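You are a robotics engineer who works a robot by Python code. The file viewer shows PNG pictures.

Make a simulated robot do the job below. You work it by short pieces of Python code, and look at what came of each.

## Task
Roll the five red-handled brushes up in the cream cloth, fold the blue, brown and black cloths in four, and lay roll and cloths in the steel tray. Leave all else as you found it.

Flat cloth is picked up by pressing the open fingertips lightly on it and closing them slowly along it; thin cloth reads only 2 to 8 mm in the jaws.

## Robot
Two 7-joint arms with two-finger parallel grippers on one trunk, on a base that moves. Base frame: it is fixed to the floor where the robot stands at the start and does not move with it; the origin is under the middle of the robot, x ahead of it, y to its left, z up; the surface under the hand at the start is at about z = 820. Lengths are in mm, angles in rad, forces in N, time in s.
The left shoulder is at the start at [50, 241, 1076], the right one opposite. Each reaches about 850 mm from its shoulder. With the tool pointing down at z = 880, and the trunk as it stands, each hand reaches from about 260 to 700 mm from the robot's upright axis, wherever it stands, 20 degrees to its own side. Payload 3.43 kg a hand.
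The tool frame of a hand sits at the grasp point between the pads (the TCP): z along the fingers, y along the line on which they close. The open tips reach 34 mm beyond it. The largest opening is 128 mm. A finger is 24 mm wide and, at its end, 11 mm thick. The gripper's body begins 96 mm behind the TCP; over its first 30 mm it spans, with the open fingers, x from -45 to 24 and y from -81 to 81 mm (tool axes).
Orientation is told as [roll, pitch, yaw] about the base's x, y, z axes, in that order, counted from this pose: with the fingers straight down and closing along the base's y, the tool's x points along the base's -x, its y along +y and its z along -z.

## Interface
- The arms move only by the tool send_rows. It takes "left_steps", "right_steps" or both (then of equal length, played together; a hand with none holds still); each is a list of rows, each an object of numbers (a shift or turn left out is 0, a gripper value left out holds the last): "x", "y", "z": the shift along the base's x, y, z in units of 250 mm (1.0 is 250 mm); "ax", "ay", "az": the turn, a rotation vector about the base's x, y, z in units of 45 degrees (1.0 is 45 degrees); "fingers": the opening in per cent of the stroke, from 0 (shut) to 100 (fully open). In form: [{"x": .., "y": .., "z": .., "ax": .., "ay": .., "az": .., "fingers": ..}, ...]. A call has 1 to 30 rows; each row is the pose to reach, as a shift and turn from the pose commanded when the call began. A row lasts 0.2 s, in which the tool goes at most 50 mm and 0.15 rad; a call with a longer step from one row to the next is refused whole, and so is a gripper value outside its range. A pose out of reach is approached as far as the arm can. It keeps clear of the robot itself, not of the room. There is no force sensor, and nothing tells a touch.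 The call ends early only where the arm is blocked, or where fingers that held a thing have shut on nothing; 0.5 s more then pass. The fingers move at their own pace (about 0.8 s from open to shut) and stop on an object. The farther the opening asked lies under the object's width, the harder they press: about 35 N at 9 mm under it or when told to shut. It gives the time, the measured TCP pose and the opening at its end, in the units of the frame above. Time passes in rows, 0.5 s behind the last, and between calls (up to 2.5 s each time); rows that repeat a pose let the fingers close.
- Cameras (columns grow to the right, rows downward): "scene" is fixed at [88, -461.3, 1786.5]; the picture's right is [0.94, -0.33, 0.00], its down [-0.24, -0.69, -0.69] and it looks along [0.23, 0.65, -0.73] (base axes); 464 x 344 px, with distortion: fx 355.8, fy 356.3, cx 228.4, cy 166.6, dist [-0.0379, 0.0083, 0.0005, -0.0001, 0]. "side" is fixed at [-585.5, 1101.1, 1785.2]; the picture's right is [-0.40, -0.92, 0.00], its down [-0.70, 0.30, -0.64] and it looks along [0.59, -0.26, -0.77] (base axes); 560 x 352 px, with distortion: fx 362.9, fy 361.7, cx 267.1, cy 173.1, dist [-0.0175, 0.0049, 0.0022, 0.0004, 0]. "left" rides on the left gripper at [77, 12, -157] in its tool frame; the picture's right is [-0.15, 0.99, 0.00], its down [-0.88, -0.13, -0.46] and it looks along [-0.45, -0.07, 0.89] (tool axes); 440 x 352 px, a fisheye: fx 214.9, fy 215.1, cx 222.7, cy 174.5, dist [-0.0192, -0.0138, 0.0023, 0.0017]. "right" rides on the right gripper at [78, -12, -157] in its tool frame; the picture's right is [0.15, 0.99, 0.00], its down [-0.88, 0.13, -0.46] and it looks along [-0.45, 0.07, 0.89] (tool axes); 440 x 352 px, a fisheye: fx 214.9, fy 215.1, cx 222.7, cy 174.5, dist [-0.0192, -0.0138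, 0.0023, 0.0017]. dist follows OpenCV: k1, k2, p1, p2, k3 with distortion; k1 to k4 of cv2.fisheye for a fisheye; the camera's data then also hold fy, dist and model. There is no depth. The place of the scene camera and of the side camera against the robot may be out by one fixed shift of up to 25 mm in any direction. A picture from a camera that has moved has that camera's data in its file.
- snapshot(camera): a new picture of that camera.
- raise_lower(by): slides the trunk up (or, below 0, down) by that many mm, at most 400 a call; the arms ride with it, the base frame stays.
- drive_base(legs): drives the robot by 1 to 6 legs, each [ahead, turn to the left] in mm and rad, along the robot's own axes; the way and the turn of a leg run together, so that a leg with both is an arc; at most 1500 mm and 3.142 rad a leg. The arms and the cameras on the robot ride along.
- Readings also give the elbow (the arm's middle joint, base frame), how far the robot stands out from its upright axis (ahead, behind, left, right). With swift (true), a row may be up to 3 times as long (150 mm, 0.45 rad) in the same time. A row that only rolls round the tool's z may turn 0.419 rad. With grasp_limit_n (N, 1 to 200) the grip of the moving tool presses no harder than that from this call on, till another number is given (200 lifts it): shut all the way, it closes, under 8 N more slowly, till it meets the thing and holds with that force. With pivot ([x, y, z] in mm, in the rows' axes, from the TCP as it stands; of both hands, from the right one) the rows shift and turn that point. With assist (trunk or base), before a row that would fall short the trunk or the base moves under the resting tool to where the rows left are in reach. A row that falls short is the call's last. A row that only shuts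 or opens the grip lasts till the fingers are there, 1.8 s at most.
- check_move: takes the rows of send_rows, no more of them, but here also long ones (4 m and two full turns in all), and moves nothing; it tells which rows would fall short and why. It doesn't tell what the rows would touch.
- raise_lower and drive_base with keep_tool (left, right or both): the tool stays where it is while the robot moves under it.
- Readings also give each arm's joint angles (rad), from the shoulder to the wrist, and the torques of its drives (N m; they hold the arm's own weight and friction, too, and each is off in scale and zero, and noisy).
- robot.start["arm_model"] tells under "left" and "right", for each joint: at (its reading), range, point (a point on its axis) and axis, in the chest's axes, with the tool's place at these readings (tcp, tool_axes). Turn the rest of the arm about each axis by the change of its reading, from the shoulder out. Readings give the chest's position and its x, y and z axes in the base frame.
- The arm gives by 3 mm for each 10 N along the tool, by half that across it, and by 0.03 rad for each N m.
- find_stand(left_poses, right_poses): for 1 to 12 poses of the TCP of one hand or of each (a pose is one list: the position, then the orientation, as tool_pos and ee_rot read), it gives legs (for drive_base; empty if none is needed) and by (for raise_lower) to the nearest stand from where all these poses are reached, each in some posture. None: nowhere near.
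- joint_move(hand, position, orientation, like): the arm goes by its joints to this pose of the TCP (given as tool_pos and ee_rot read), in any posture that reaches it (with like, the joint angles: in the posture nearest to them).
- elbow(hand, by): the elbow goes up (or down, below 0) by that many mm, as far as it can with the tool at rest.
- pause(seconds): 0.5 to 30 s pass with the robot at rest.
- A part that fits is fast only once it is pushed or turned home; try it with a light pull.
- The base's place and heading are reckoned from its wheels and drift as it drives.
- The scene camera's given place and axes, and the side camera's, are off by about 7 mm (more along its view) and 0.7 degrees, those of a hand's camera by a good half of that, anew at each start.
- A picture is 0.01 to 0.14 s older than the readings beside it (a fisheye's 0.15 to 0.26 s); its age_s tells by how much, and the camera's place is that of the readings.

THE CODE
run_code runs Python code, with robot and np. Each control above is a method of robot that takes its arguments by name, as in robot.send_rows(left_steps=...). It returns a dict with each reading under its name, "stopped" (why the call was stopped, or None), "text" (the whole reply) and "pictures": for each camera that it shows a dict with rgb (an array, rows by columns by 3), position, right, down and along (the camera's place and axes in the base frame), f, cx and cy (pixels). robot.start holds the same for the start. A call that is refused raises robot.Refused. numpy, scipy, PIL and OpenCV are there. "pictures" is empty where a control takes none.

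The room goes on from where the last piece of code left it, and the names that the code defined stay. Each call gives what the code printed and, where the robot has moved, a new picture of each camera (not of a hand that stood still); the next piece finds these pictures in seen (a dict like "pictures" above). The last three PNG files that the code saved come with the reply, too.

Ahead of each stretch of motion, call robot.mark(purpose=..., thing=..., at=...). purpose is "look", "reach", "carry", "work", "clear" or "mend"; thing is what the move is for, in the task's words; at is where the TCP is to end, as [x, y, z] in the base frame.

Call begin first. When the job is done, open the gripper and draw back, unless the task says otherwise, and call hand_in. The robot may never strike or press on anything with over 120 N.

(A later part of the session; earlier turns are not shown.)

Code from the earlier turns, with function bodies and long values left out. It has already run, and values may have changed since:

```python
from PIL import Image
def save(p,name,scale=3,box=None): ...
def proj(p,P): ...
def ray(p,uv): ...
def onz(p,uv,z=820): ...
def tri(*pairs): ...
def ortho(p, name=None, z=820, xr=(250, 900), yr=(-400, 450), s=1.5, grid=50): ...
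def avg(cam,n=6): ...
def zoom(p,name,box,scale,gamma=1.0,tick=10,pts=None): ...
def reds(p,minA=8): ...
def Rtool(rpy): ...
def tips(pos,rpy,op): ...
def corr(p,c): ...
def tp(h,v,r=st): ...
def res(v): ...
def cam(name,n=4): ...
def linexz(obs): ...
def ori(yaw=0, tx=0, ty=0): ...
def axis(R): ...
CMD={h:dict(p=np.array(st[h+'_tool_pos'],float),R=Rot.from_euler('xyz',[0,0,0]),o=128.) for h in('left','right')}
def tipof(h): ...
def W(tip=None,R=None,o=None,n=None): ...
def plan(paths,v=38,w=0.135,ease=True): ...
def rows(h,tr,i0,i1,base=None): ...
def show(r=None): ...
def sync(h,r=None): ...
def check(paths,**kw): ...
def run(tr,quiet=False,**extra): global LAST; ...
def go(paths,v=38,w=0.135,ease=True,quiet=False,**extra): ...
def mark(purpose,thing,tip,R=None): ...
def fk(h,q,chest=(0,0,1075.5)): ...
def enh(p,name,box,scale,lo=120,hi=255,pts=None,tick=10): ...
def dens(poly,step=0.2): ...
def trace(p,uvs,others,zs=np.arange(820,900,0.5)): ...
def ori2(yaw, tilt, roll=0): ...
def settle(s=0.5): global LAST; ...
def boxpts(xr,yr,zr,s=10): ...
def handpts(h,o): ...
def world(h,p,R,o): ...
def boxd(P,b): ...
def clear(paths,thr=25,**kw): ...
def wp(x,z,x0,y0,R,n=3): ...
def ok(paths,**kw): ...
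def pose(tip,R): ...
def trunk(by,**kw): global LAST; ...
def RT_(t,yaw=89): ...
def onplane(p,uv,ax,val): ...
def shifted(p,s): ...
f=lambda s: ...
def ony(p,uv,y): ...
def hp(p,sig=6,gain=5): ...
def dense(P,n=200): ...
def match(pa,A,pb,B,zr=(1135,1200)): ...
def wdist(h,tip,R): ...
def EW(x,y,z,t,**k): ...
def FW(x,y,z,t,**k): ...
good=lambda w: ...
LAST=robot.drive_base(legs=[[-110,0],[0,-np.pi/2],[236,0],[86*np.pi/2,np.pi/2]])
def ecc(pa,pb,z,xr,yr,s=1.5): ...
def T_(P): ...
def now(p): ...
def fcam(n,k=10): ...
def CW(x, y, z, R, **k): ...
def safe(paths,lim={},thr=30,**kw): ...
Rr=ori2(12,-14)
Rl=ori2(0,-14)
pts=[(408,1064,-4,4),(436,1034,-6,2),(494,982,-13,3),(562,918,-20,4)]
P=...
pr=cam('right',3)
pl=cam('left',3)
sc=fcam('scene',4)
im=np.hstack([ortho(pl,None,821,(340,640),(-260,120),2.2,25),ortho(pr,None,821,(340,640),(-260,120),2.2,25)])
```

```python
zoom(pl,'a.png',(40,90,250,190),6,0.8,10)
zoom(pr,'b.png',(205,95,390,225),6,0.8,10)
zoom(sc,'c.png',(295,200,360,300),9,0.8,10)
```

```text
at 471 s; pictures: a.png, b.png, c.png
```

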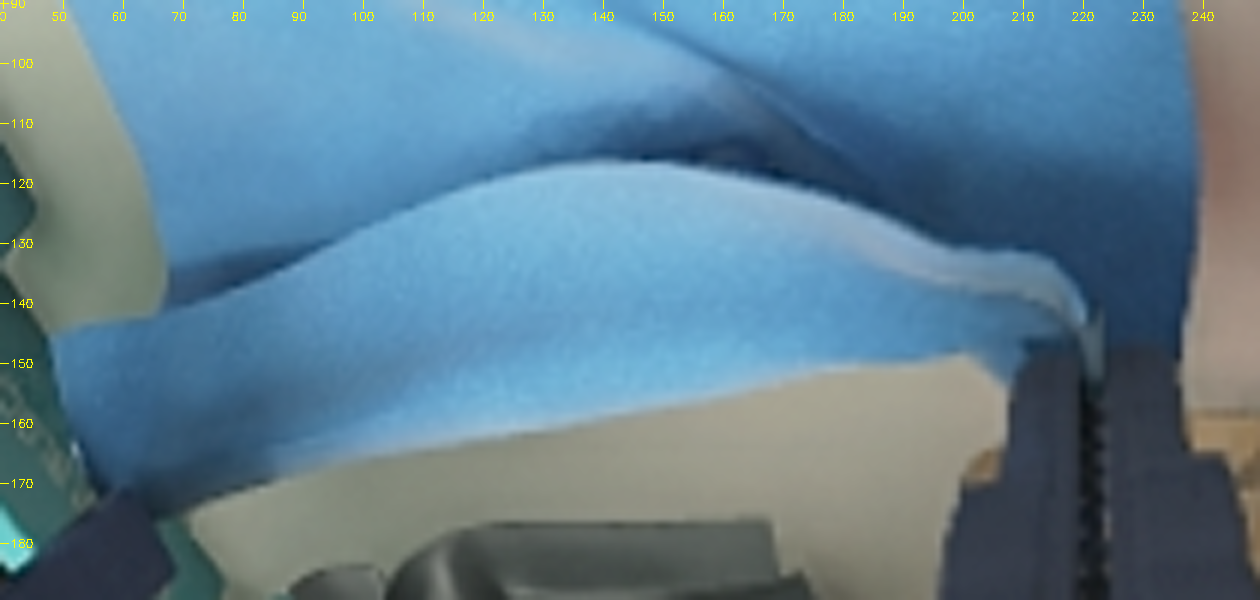

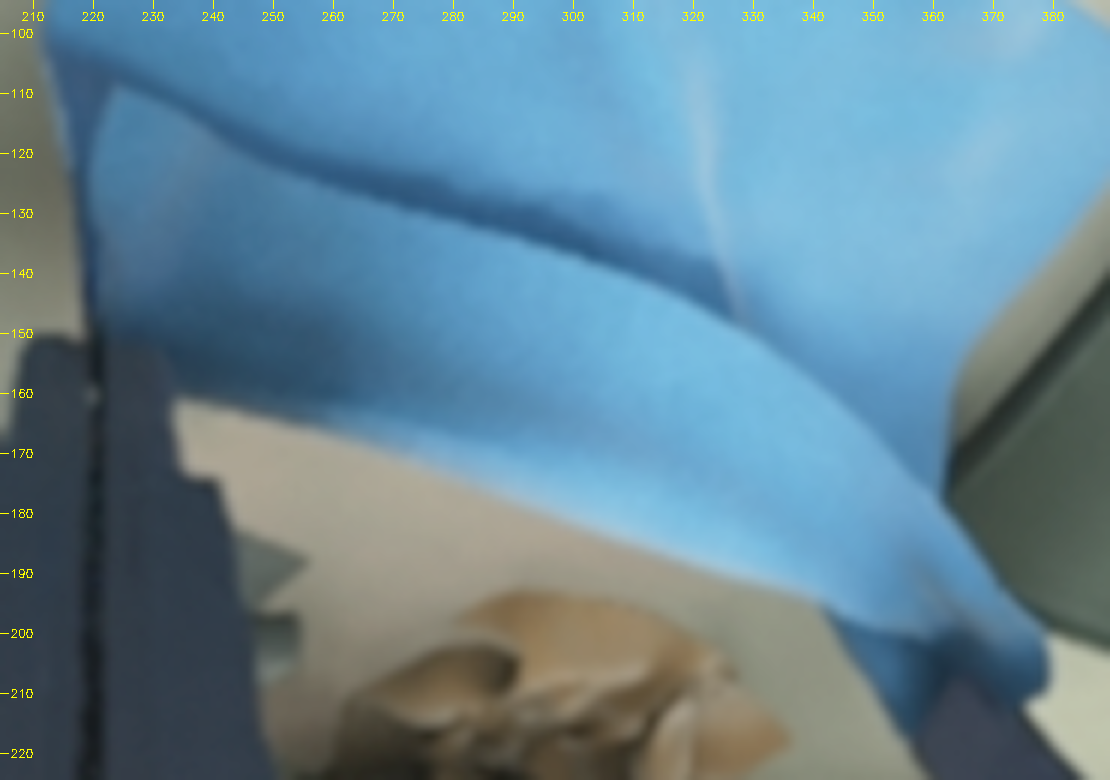

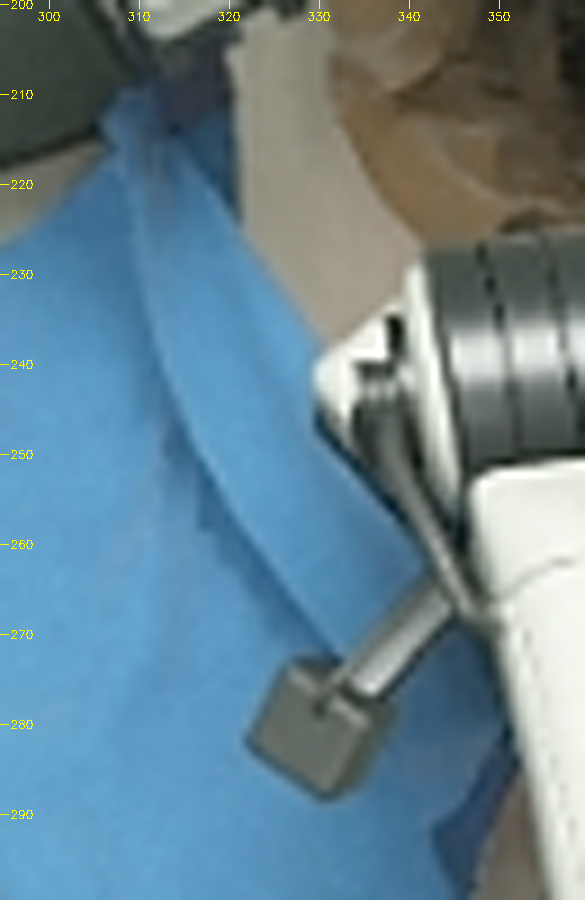

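```python
A=[(48.5,144.7),(70,140.7),(90,132.5),(110,122.3),(130,116.8),(150,116.7),(170,120),(190,127.5),(200,130.8),(212,131.5),(218,137)]
B=[(223.5,108.5),(240,116.5),(255,123.5),(280,130.5),(300,137),(320,144.5),(340,157),(360,177.5),(370,192),(379,202),(379.5,208),(376,211)]
match(pl,A,pr,B,zr=(830,960))
```

```text
(48.5, 144.7) [ 500.5 -135.1  927.5] miss 0.4 zrange 890.0 958.5
(70, 140.7) [492.4 -75.6 950.5] miss 0.2 zrange 949.5 951.0
(90, 132.5) [ 535.4 -121.6  866. ] miss 0.1 zrange 830.0 933.0
(110, 122.3) [517.1 -67.4 890.5] miss 0.1 zrange 880.0 896.0
(130, 116.8) [527.6 -52.4 869.5] miss 0.1 zrange 861.0 875.0
(150, 116.7) [524.8 -20.9 886.5] miss 0.2 zrange 885.0 889.0
(170, 120) [527.    3.1 898.5] miss 0.2 zrange 895.5 900.0
(190, 127.5) [530.7  23.9 913. ] miss 0.1 zrange 911.5 913.5
(200, 130.8) [532.6  33.3 918.5] miss 0.1 zrange 917.0 920.5
(212, 131.5) [535.4  44.  918.5] miss 0.2 zrange 917.0 921.5
(218, 137) [534.1  49.4 930. ] miss 0.1 zrange 929.0 930.5
at 471 s; pictures: none, as the robot has not moved
```

```python
P={'right':[W((505,-184,908),ori2(10,-14),n=3),W((451,-193,874),ori2(8,-8),n=3),W((466,-193,829),ori2(8,-8),n=4),W(n=2)],
   'left':[W((503,38,914),ori2(0,-14),n=3),W((447,29,877),ori2(0,-8),n=3),W((461,29,830),ori2(0,-8),n=4),W(n=2)]}
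safe(P,thr=45)
mark('work','blue cloth',P['right'][2]['tip'],P['right'][2]['R'])
go(P)
pr=cam('right',3);pl=cam('left',3);sc=fcam('scene',4);sd=fcam('side',4)
im=np.hstack([ortho(pl,None,823,(370,600),(-240,110),2.4,25),ortho(pr,None,823,(370,600),(-240,110),2.4,25)])
Image.fromarray(im).save('b.png')
zoom(sc,'a.png',(220,190,400,344),5,gamma=0.8,tick=20)
im=np.hstack([zoom(pl,None,(40,40,300,240),3.1,0.8,20),zoom(pr,None,(150,40,410,240),3.1,0.8,20)])
Image.fromarray(im).save('c.png')
```

```text
clearance {'hands': (51.3, 7), 'right-shelf': (40.1, 0), 'right-blk1': (29.3, 11), 'right-table': (7.3, 9), 'left-table': (8.3, 9)} of 12
12 rows: every row is in reach
left tip [461.   28.7 830.3] err [ 0.  -0.1  0.3] [-0.3  0.1  0.1] open 2.2 elb [466.0, 292.0, 1240.0] q [ 1.64  0.21 -2.08  1.97 -1.86  1.12 -1.26] tau [13.7  0.5  5.2  0.1 -0.1  0.1  0.1]
right tip [ 465.7 -192.7  829.2] err [-0.3  0.3  0.2] [ 0. -0.  0.] open 0.7 elb [315.0, -472.0, 1146.0] q [ 1.16  0.94 -1.59  2.18 -2.1   1.37 -2.02] tau [10.2  2.4  5.5  2.3 -0.1  0.   0.1]
t 473.4 chest [99.3, 15.1, 1226.8] stopped None
at 473 s; pictures: scene, right, left, side, b.png, a.png, c.png
```

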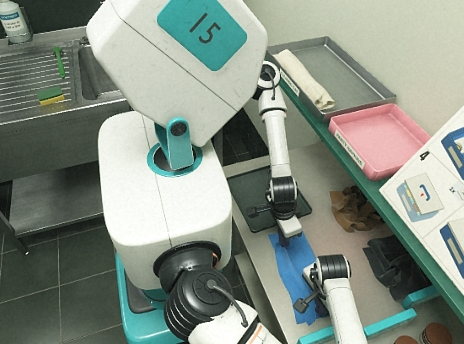

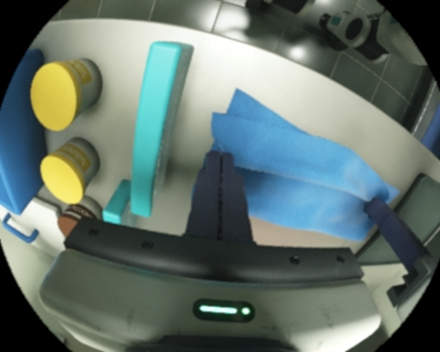

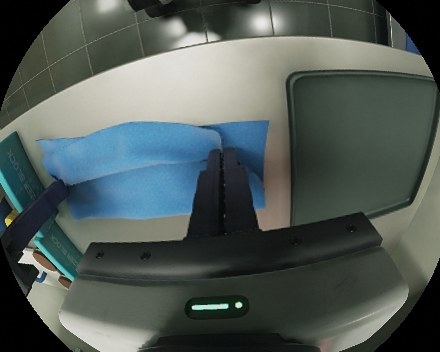

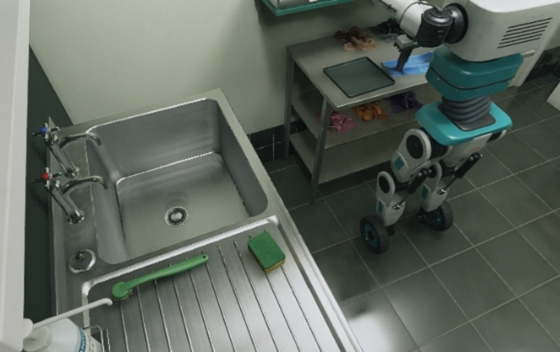

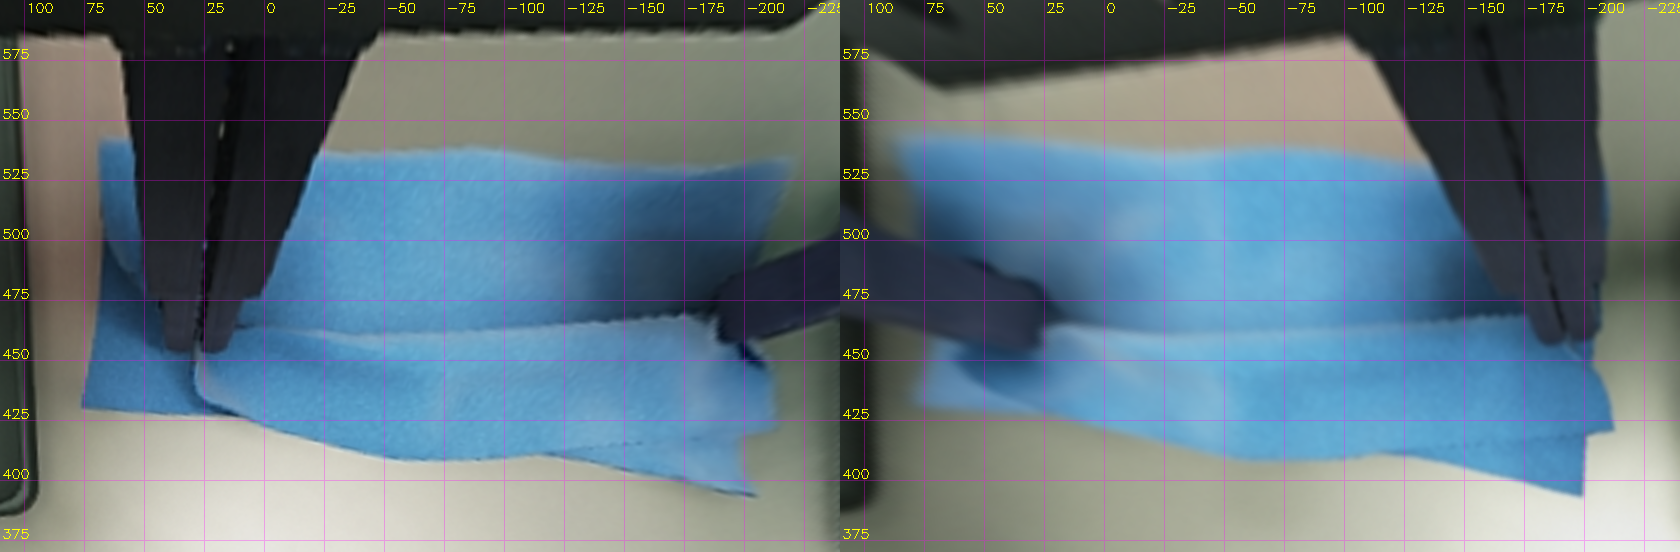

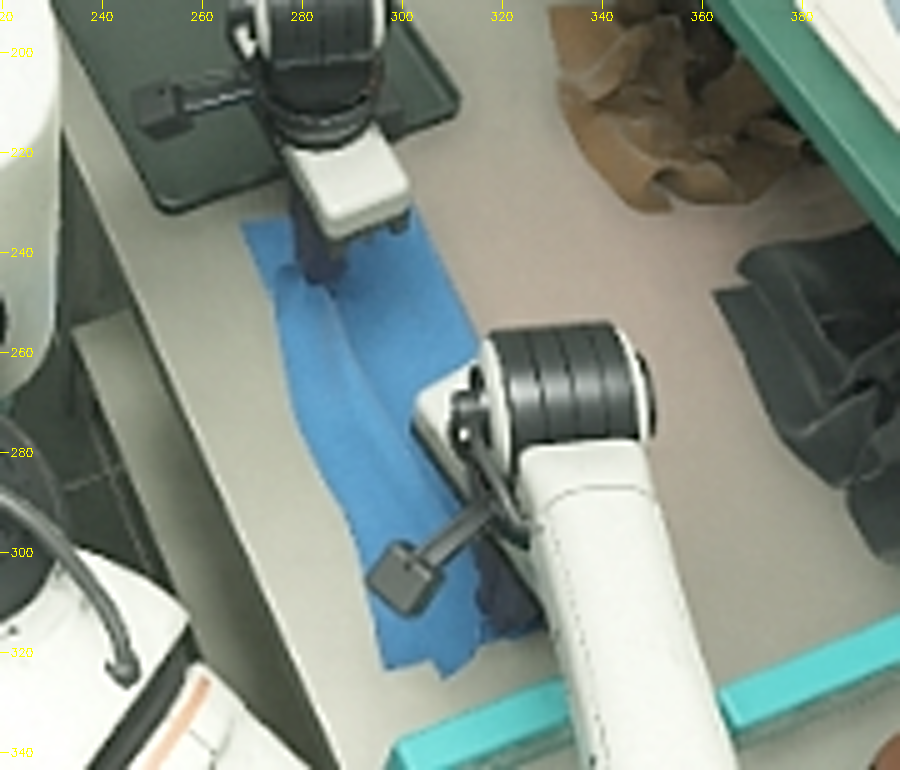

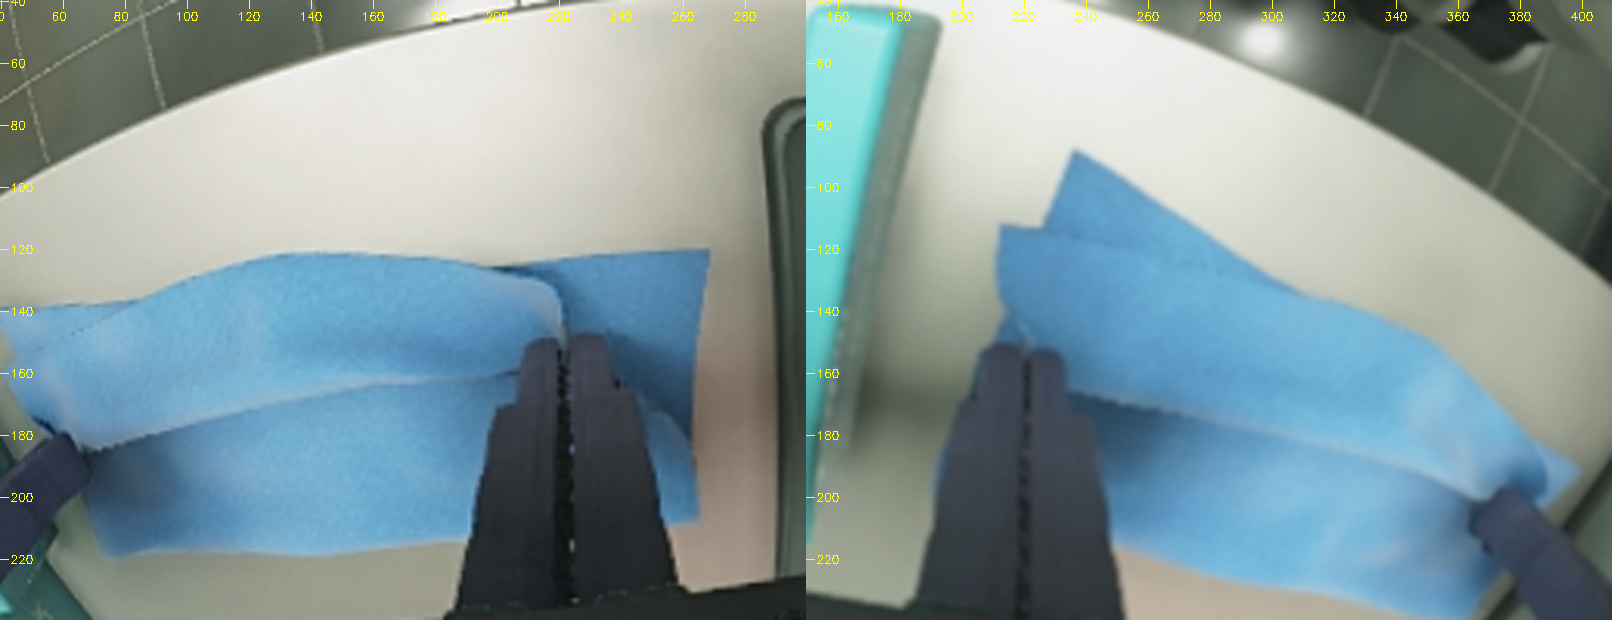

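```python
P={'right':[W((449,-189,848),n=3),W((438,-187,840),n=2),W((441,-187,828),n=2),W(n=2)],
   'left':[W((468,31,840),n=3),W((474,32,834),n=2),W((475,32,829),n=2),W(n=2)]}
safe(P,thr=45)
mark('work','blue cloth',P['right'][2]['tip'],CMD['right']['R'])
go(P,quiet=True)
def look2(z=823,xr=(370,600),yr=(-240,110),s=2.4,box=(220,190,400,344)):
    global pr,pl,sc
    pr=cam('right',3);pl=cam('left',3);sc=fcam('scene',4)
    im=np.hstack([ortho(pl,None,z,xr,yr,s,25),ortho(pr,None,z,xr,yr,s,25)])
    Image.fromarray(im).save('b.png')
    zoom(sc,'a.png',box,5,gamma=0.8,tick=20)
look2()
print(LAST['left_opening'],LAST['right_opening'])
```

```text
clearance {'hands': (48.2, 5), 'right-blk1': (30.5, 0), 'right-table': (6.3, 6), 'left-table': (7.3, 6)} of 9
9 rows: every row is in reach
2.2 0.7
at 475 s; pictures: scene, right, left, side, b.png, a.png
```

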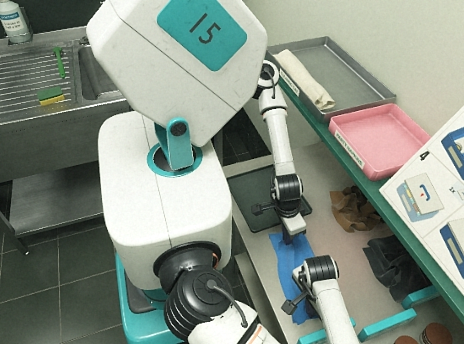

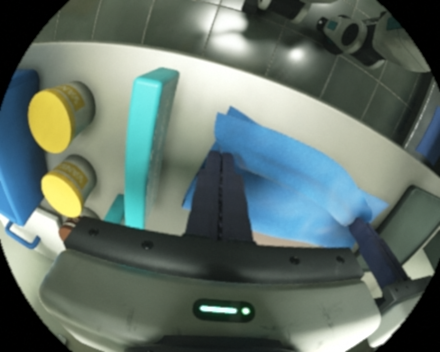

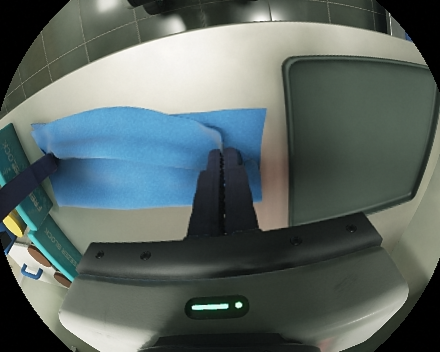

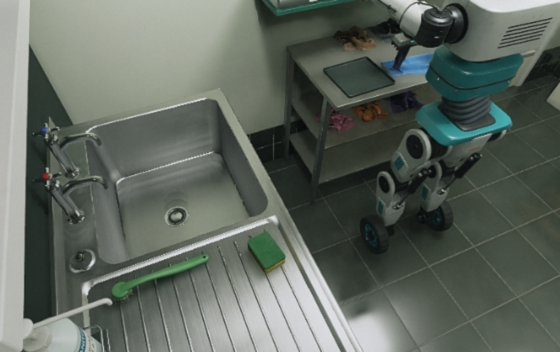

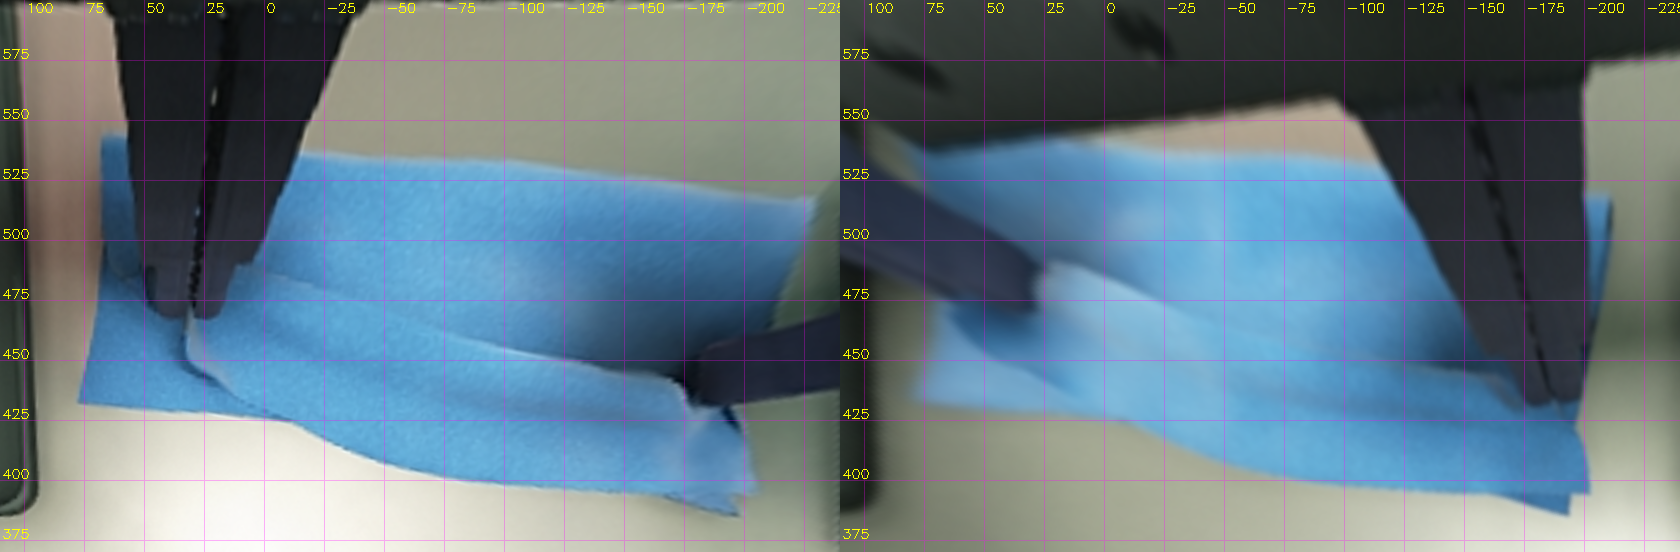

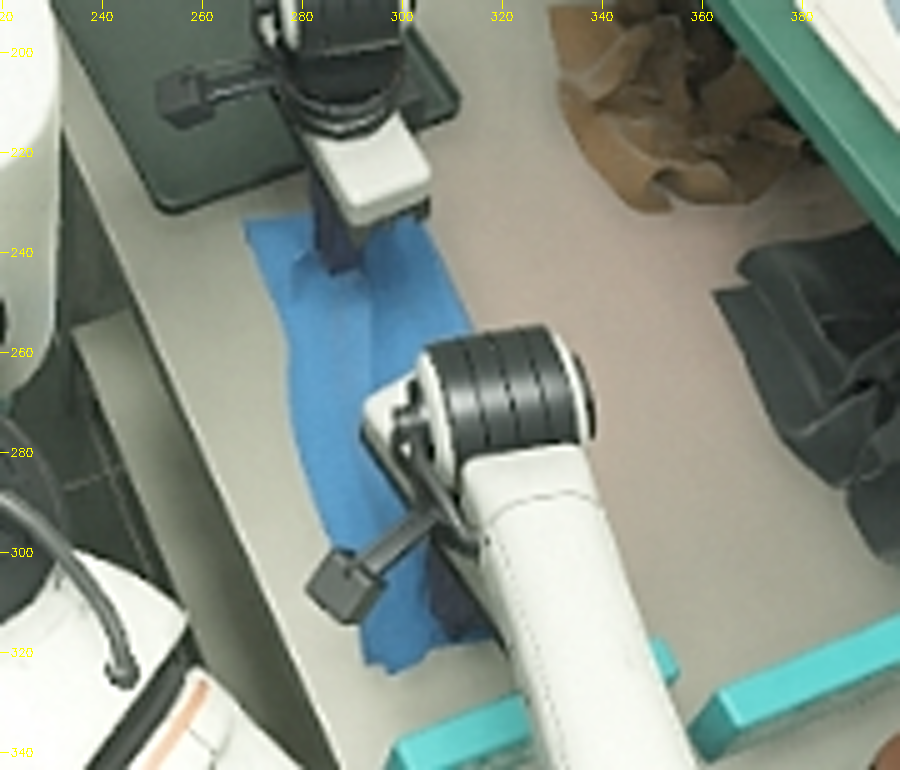

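```python
P={'left':[W((475,36,831),o=30,n=4),W(n=3)]}
mark('clear','blue cloth',(475,36,831),CMD['left']['R'])
go(P,quiet=True)
look2()
im=np.hstack([zoom(pl,None,(160,100,290,220),6,0.8,10),zoom(pr,None,(300,160,410,280),6,0.8,10)])
Image.fromarray(im).save('c.png')
print(LAST['left_opening'],LAST['right_opening'])
```

```text
29.5 0.7
at 477 s; pictures: scene, left, side, b.png, a.png, c.png
```

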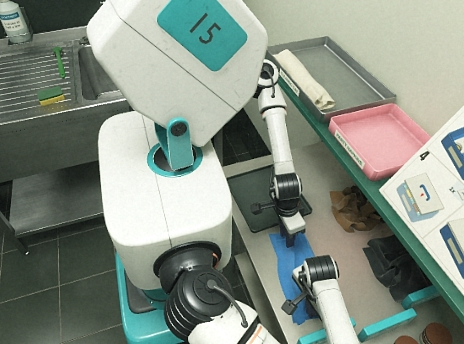

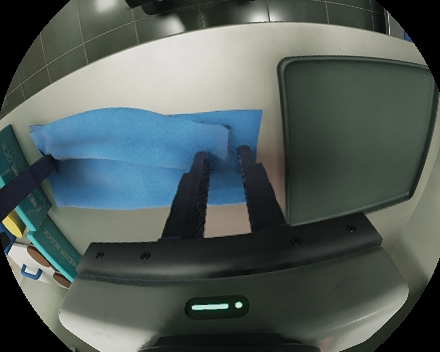

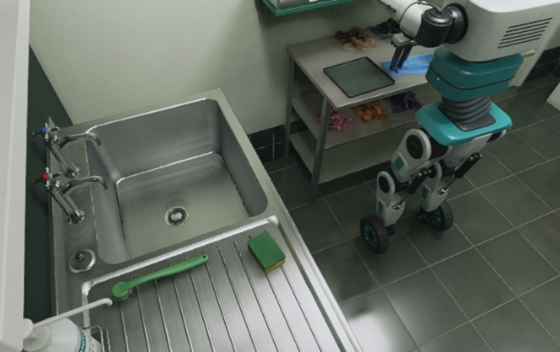

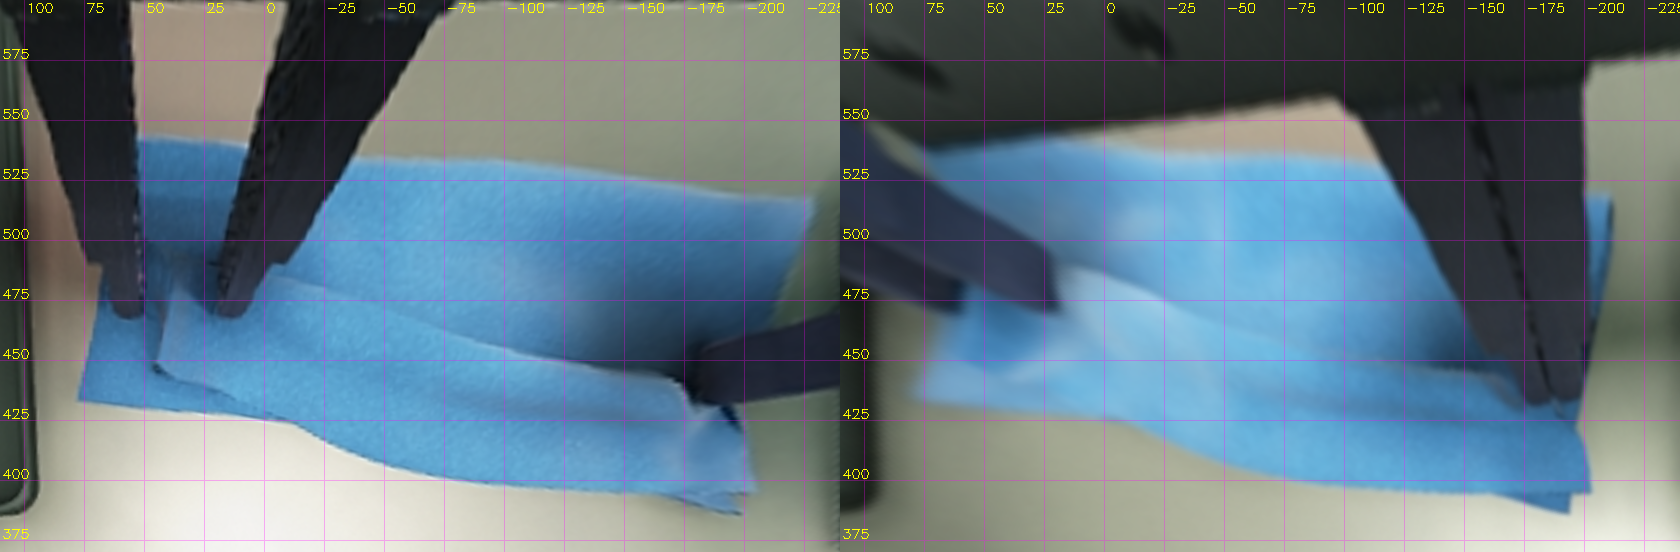

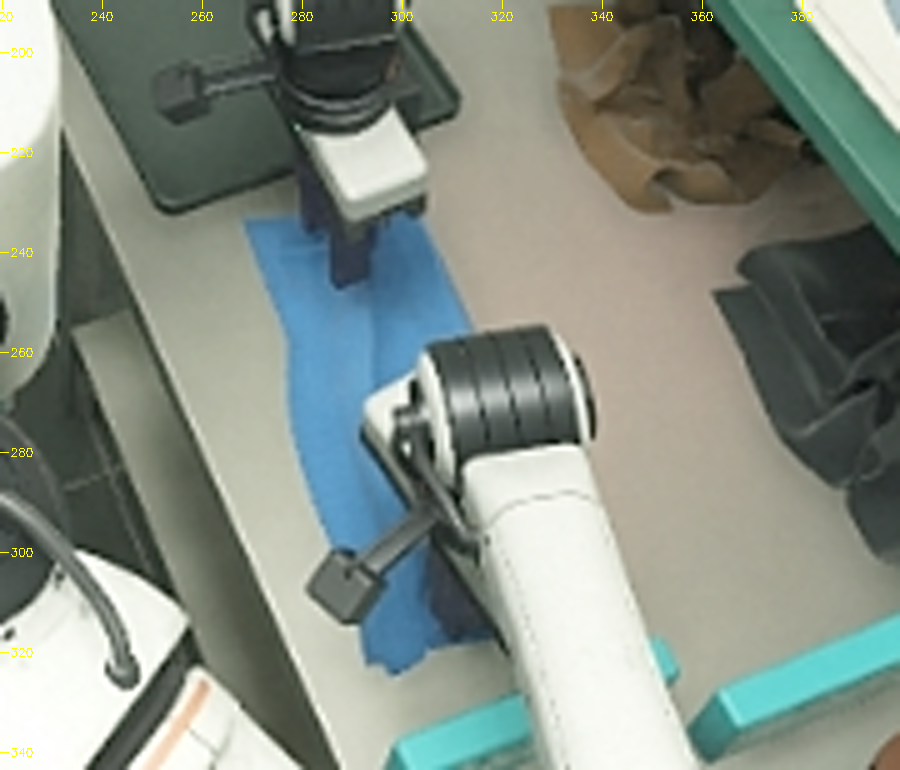

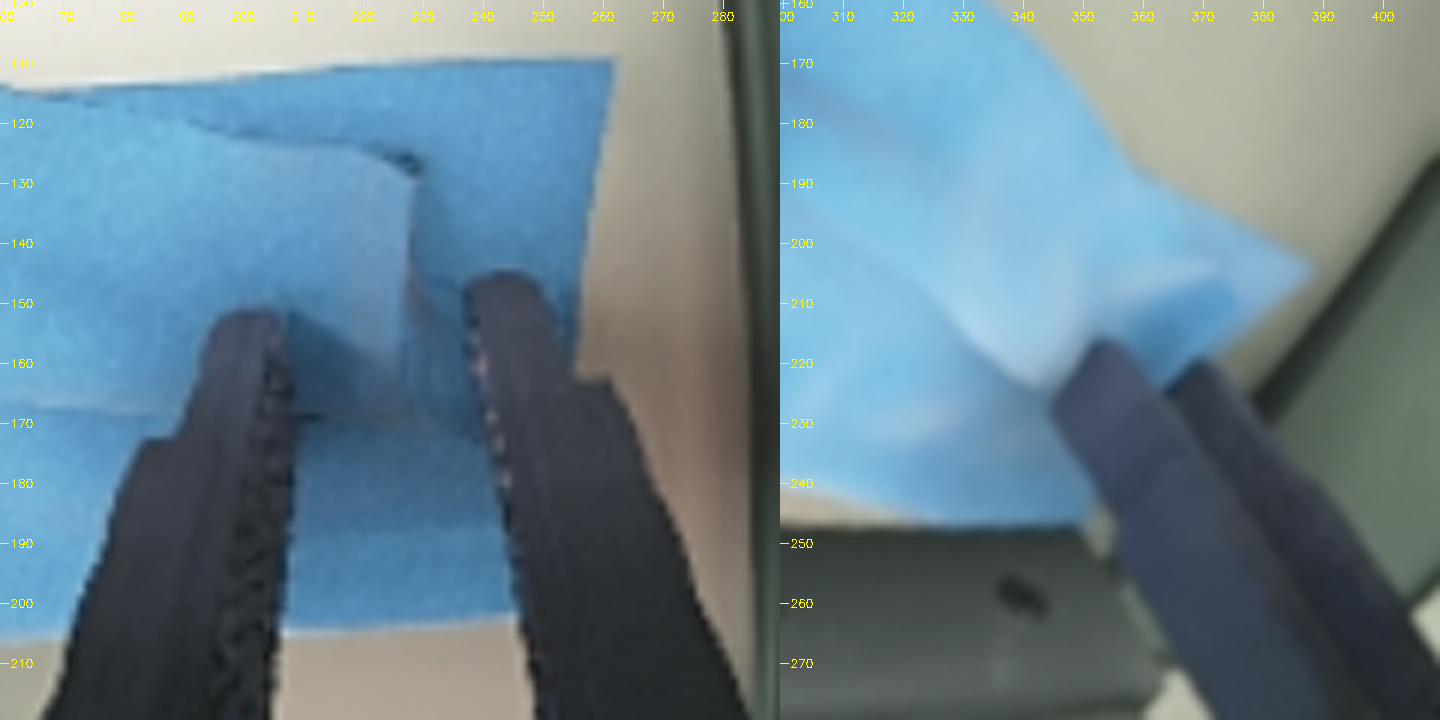

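```python
Rl=ori2(0,-3)
P={'left':[W((464,41,834),Rl,o=26,n=2),W((458,42.5,824.6),Rl,o=24,n=3),W((458,31.5,824.6),o=0,n=6),W(n=2)]}
safe(P,thr=30)
mark('mend','blue cloth',(458,31.5,824.6),Rl)
go(P,quiet=True);print(LAST['left_opening'])
if LAST['left_opening']>0.4:
    P={'left':[W((468,34,855),n=3),W(n=2)]}
    go(P,quiet=True)
look2()
im=np.hstack([zoom(pl,None,(160,100,290,220),6,0.8,10),zoom(pr,None,(300,160,410,280),6,0.8,10)])
Image.fromarray(im).save('c.png')
print(LAST['left_opening'],LAST['right_opening'])
```

```text
clearance {'hands': (48.0, 10), 'left-table': (4.0, 12)} of 13
13 rows: every row is in reach
2.3
2.3 0.7
at 482 s; pictures: scene, left, side, b.png, a.png, c.png
```

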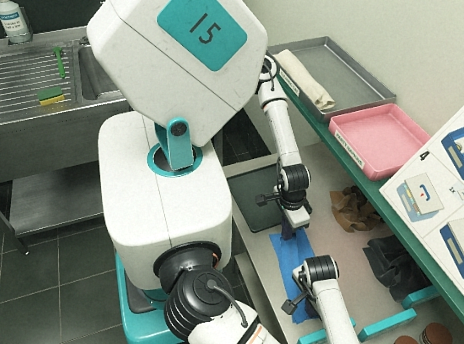

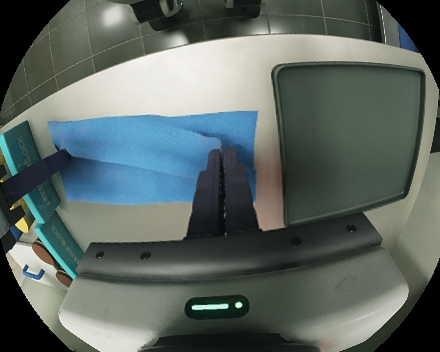

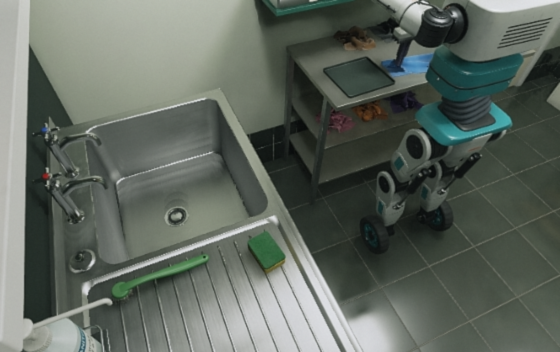

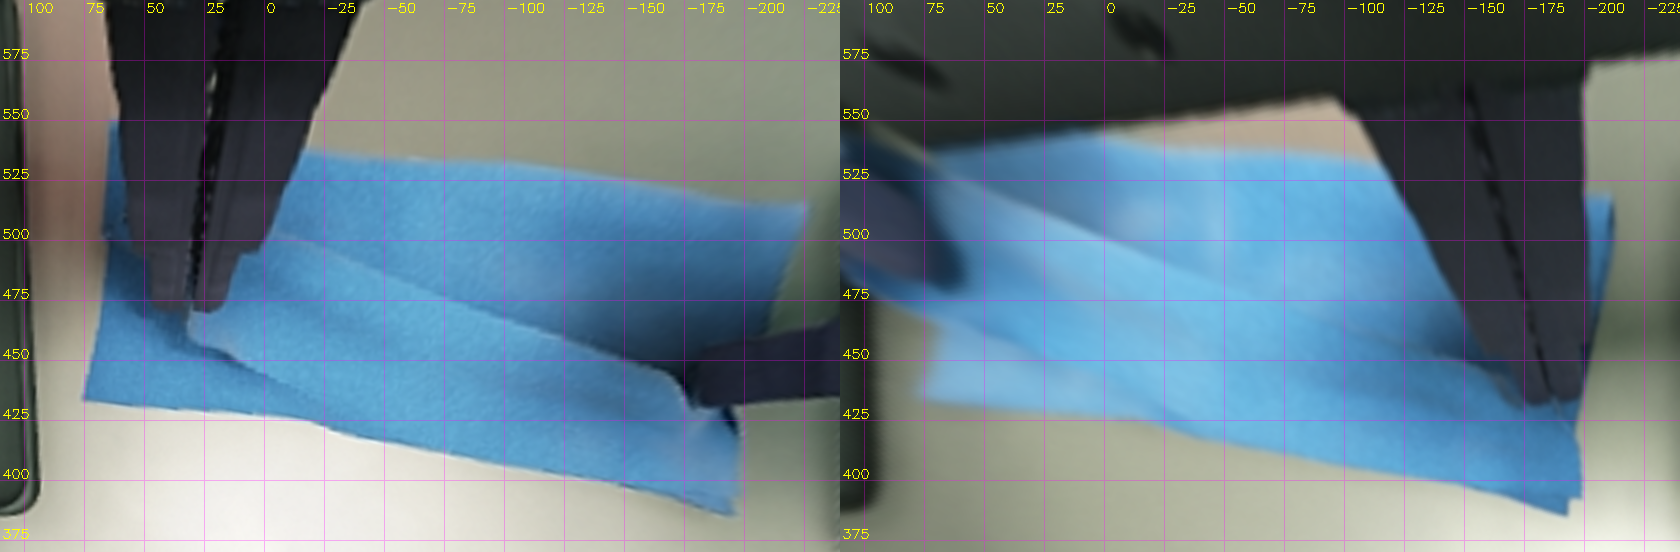

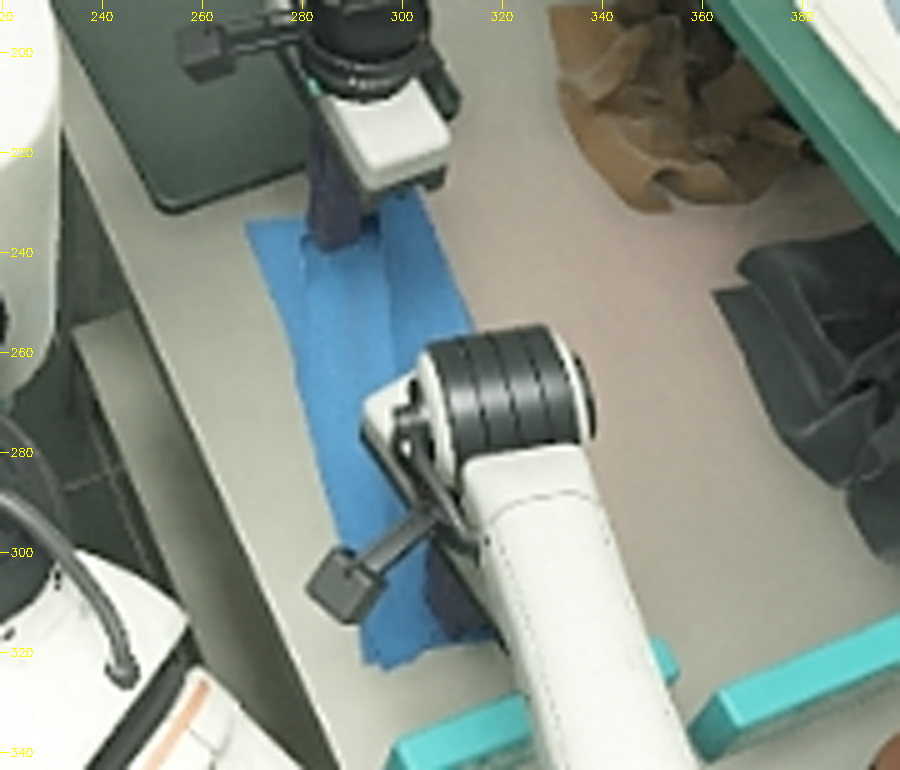

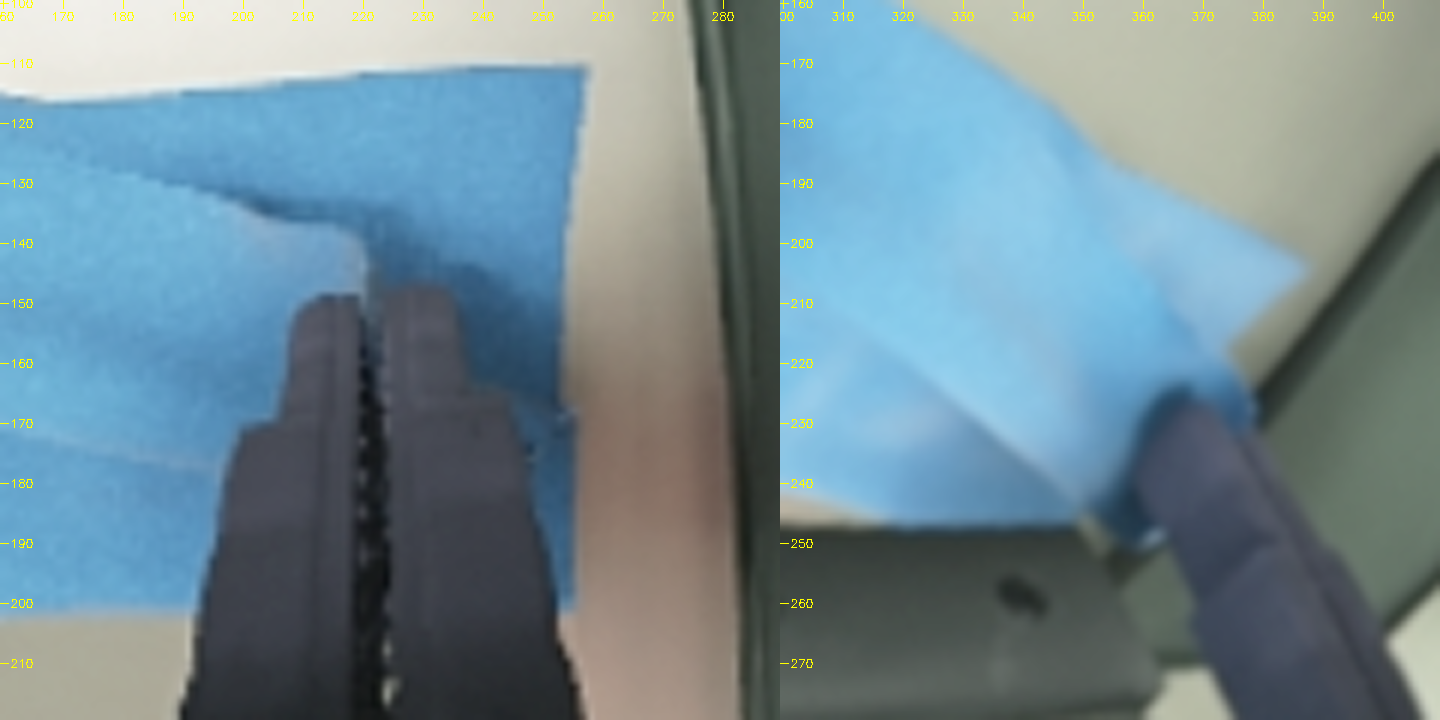

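```python
L=[((512,38,905),-8,3),((556,40,930),-16,3),((508,43,922),-10,3),((467,46,886),-5,3),((451,48,853),-3,3)]
Rr=[((470,-181,862),-10,3),((503,-176,884),-14,3),((470,-176,874),-11,3),((447,-177,850),-8,3),((440,-179,830),-8,3)]
P={'left':[W(p,ori2(0,t),n=n) for p,t,n in L]+[W(n=2)],'right':[W(p,ori2(8,t),n=n) for p,t,n in Rr]+[W(n=2)]}
safe(P,thr=35)
mark('mend','blue cloth',L[-1][0],ori2(0,-3))
go(P,quiet=True)
look2()
im=np.hstack([zoom(pl,None,(160,100,290,220),6,0.8,10),zoom(pr,None,(300,160,410,280),6,0.8,10)])
Image.fromarray(im).save('c.png')
print(LAST['left_opening'],LAST['right_opening'])
```

```text
clearance {'hands': (47.9, 4), 'left-table': (32.4, 16), 'right-table': (8.3, 14)} of 17
17 rows: every row is in reach
2.3 0.7
at 486 s; pictures: scene, right, left, side, b.png, a.png, c.png
```

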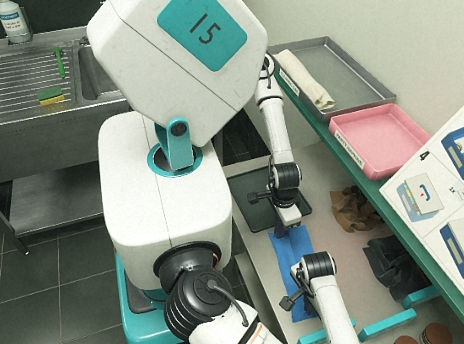

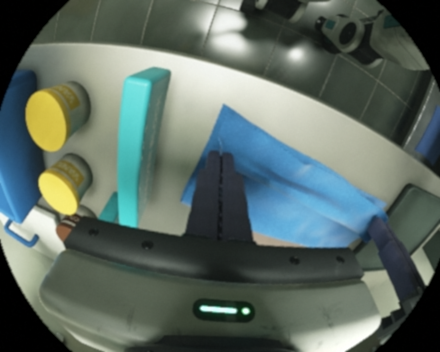

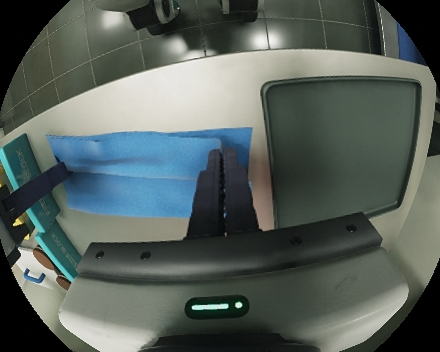

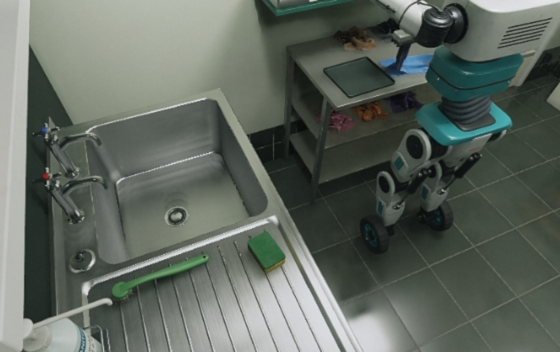

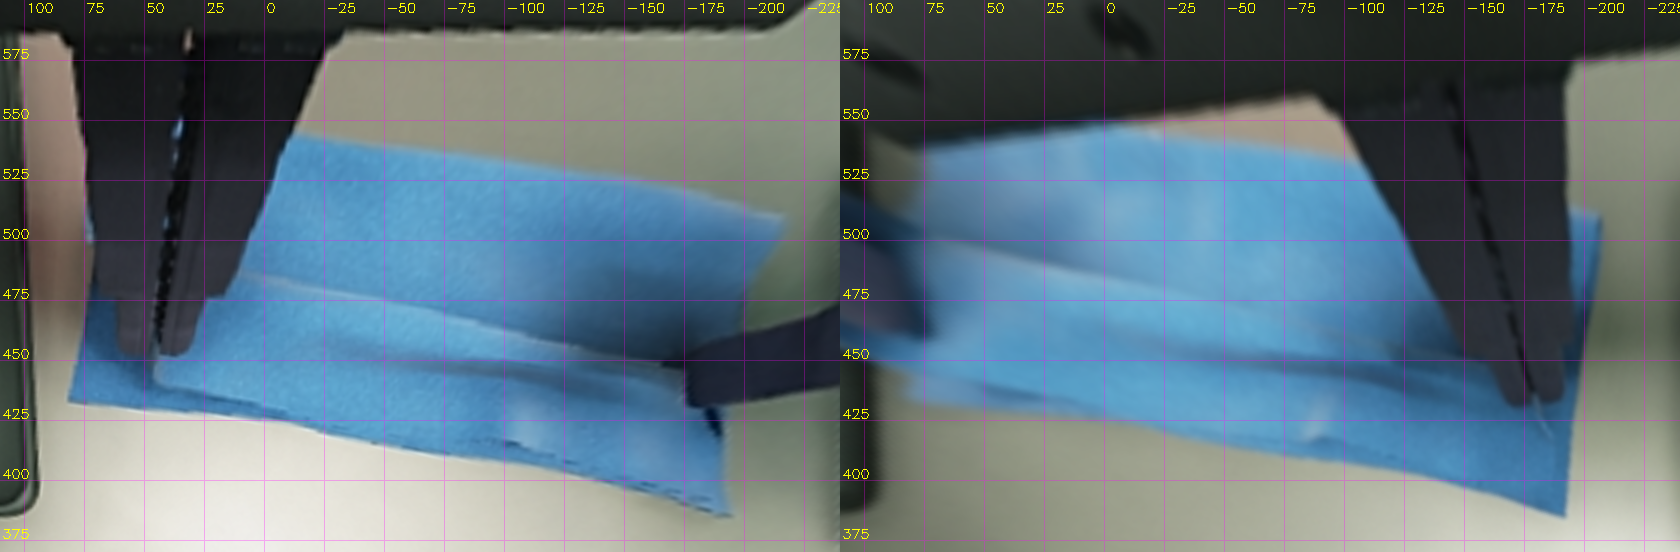

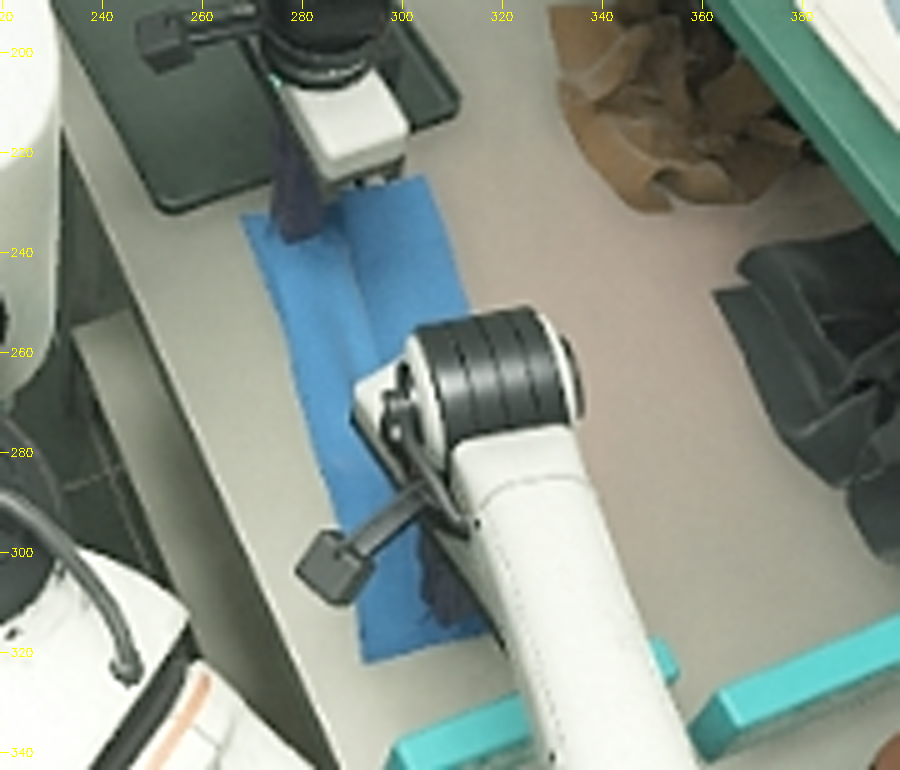

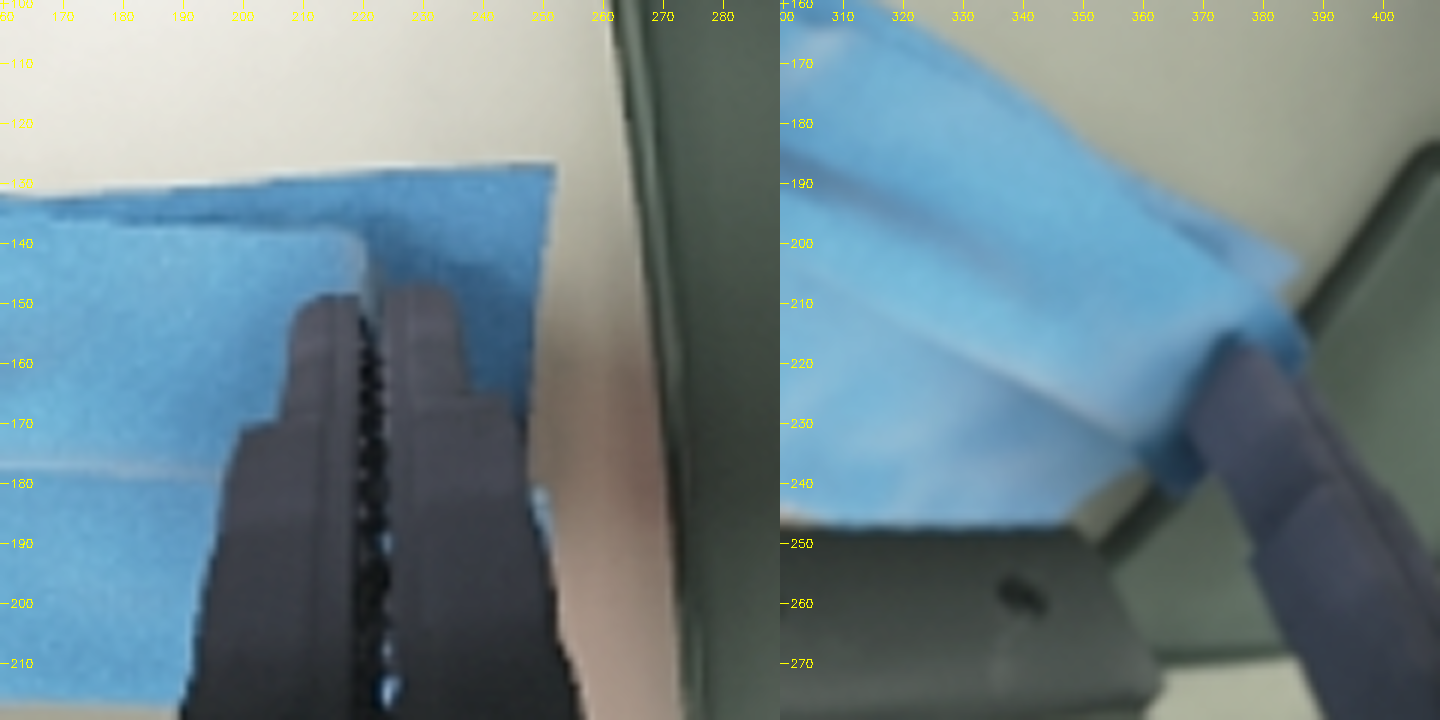

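```python
P={'left':[W(o=60,n=1),W(n=3),W((455,52,865),n=2),W((470,60,905),n=3),W(n=2)],
   'right':[W(n=1),W(n=3),W((440,-181,832),o=22,n=2),W((445,-183,890),o=30,n=3),W(n=2)]}
safe(P,thr=35)
mark('clear','blue cloth',(470,60,905),ori2(0,-3))
go(P,quiet=True)
look2()
im=np.hstack([zoom(pl,None,(60,90,300,240),3.4,0.8,20),zoom(pr,None,(170,80,400,230),3.4,0.8,20)])
Image.fromarray(im).save('c.png')
print(LAST['left_opening'],LAST['right_opening'])
```

```text
clearance {'hands': (56.7, 0), 'left-dtray': (16.1, 0), 'left-table': (32.4, 3), 'right-blk1': (28.6, 6), 'right-table': (8.3, 0)} of 11
11 rows: every row is in reach
59.8 30.7
at 489 s; pictures: scene, right, left, side, b.png, a.png, c.png
```

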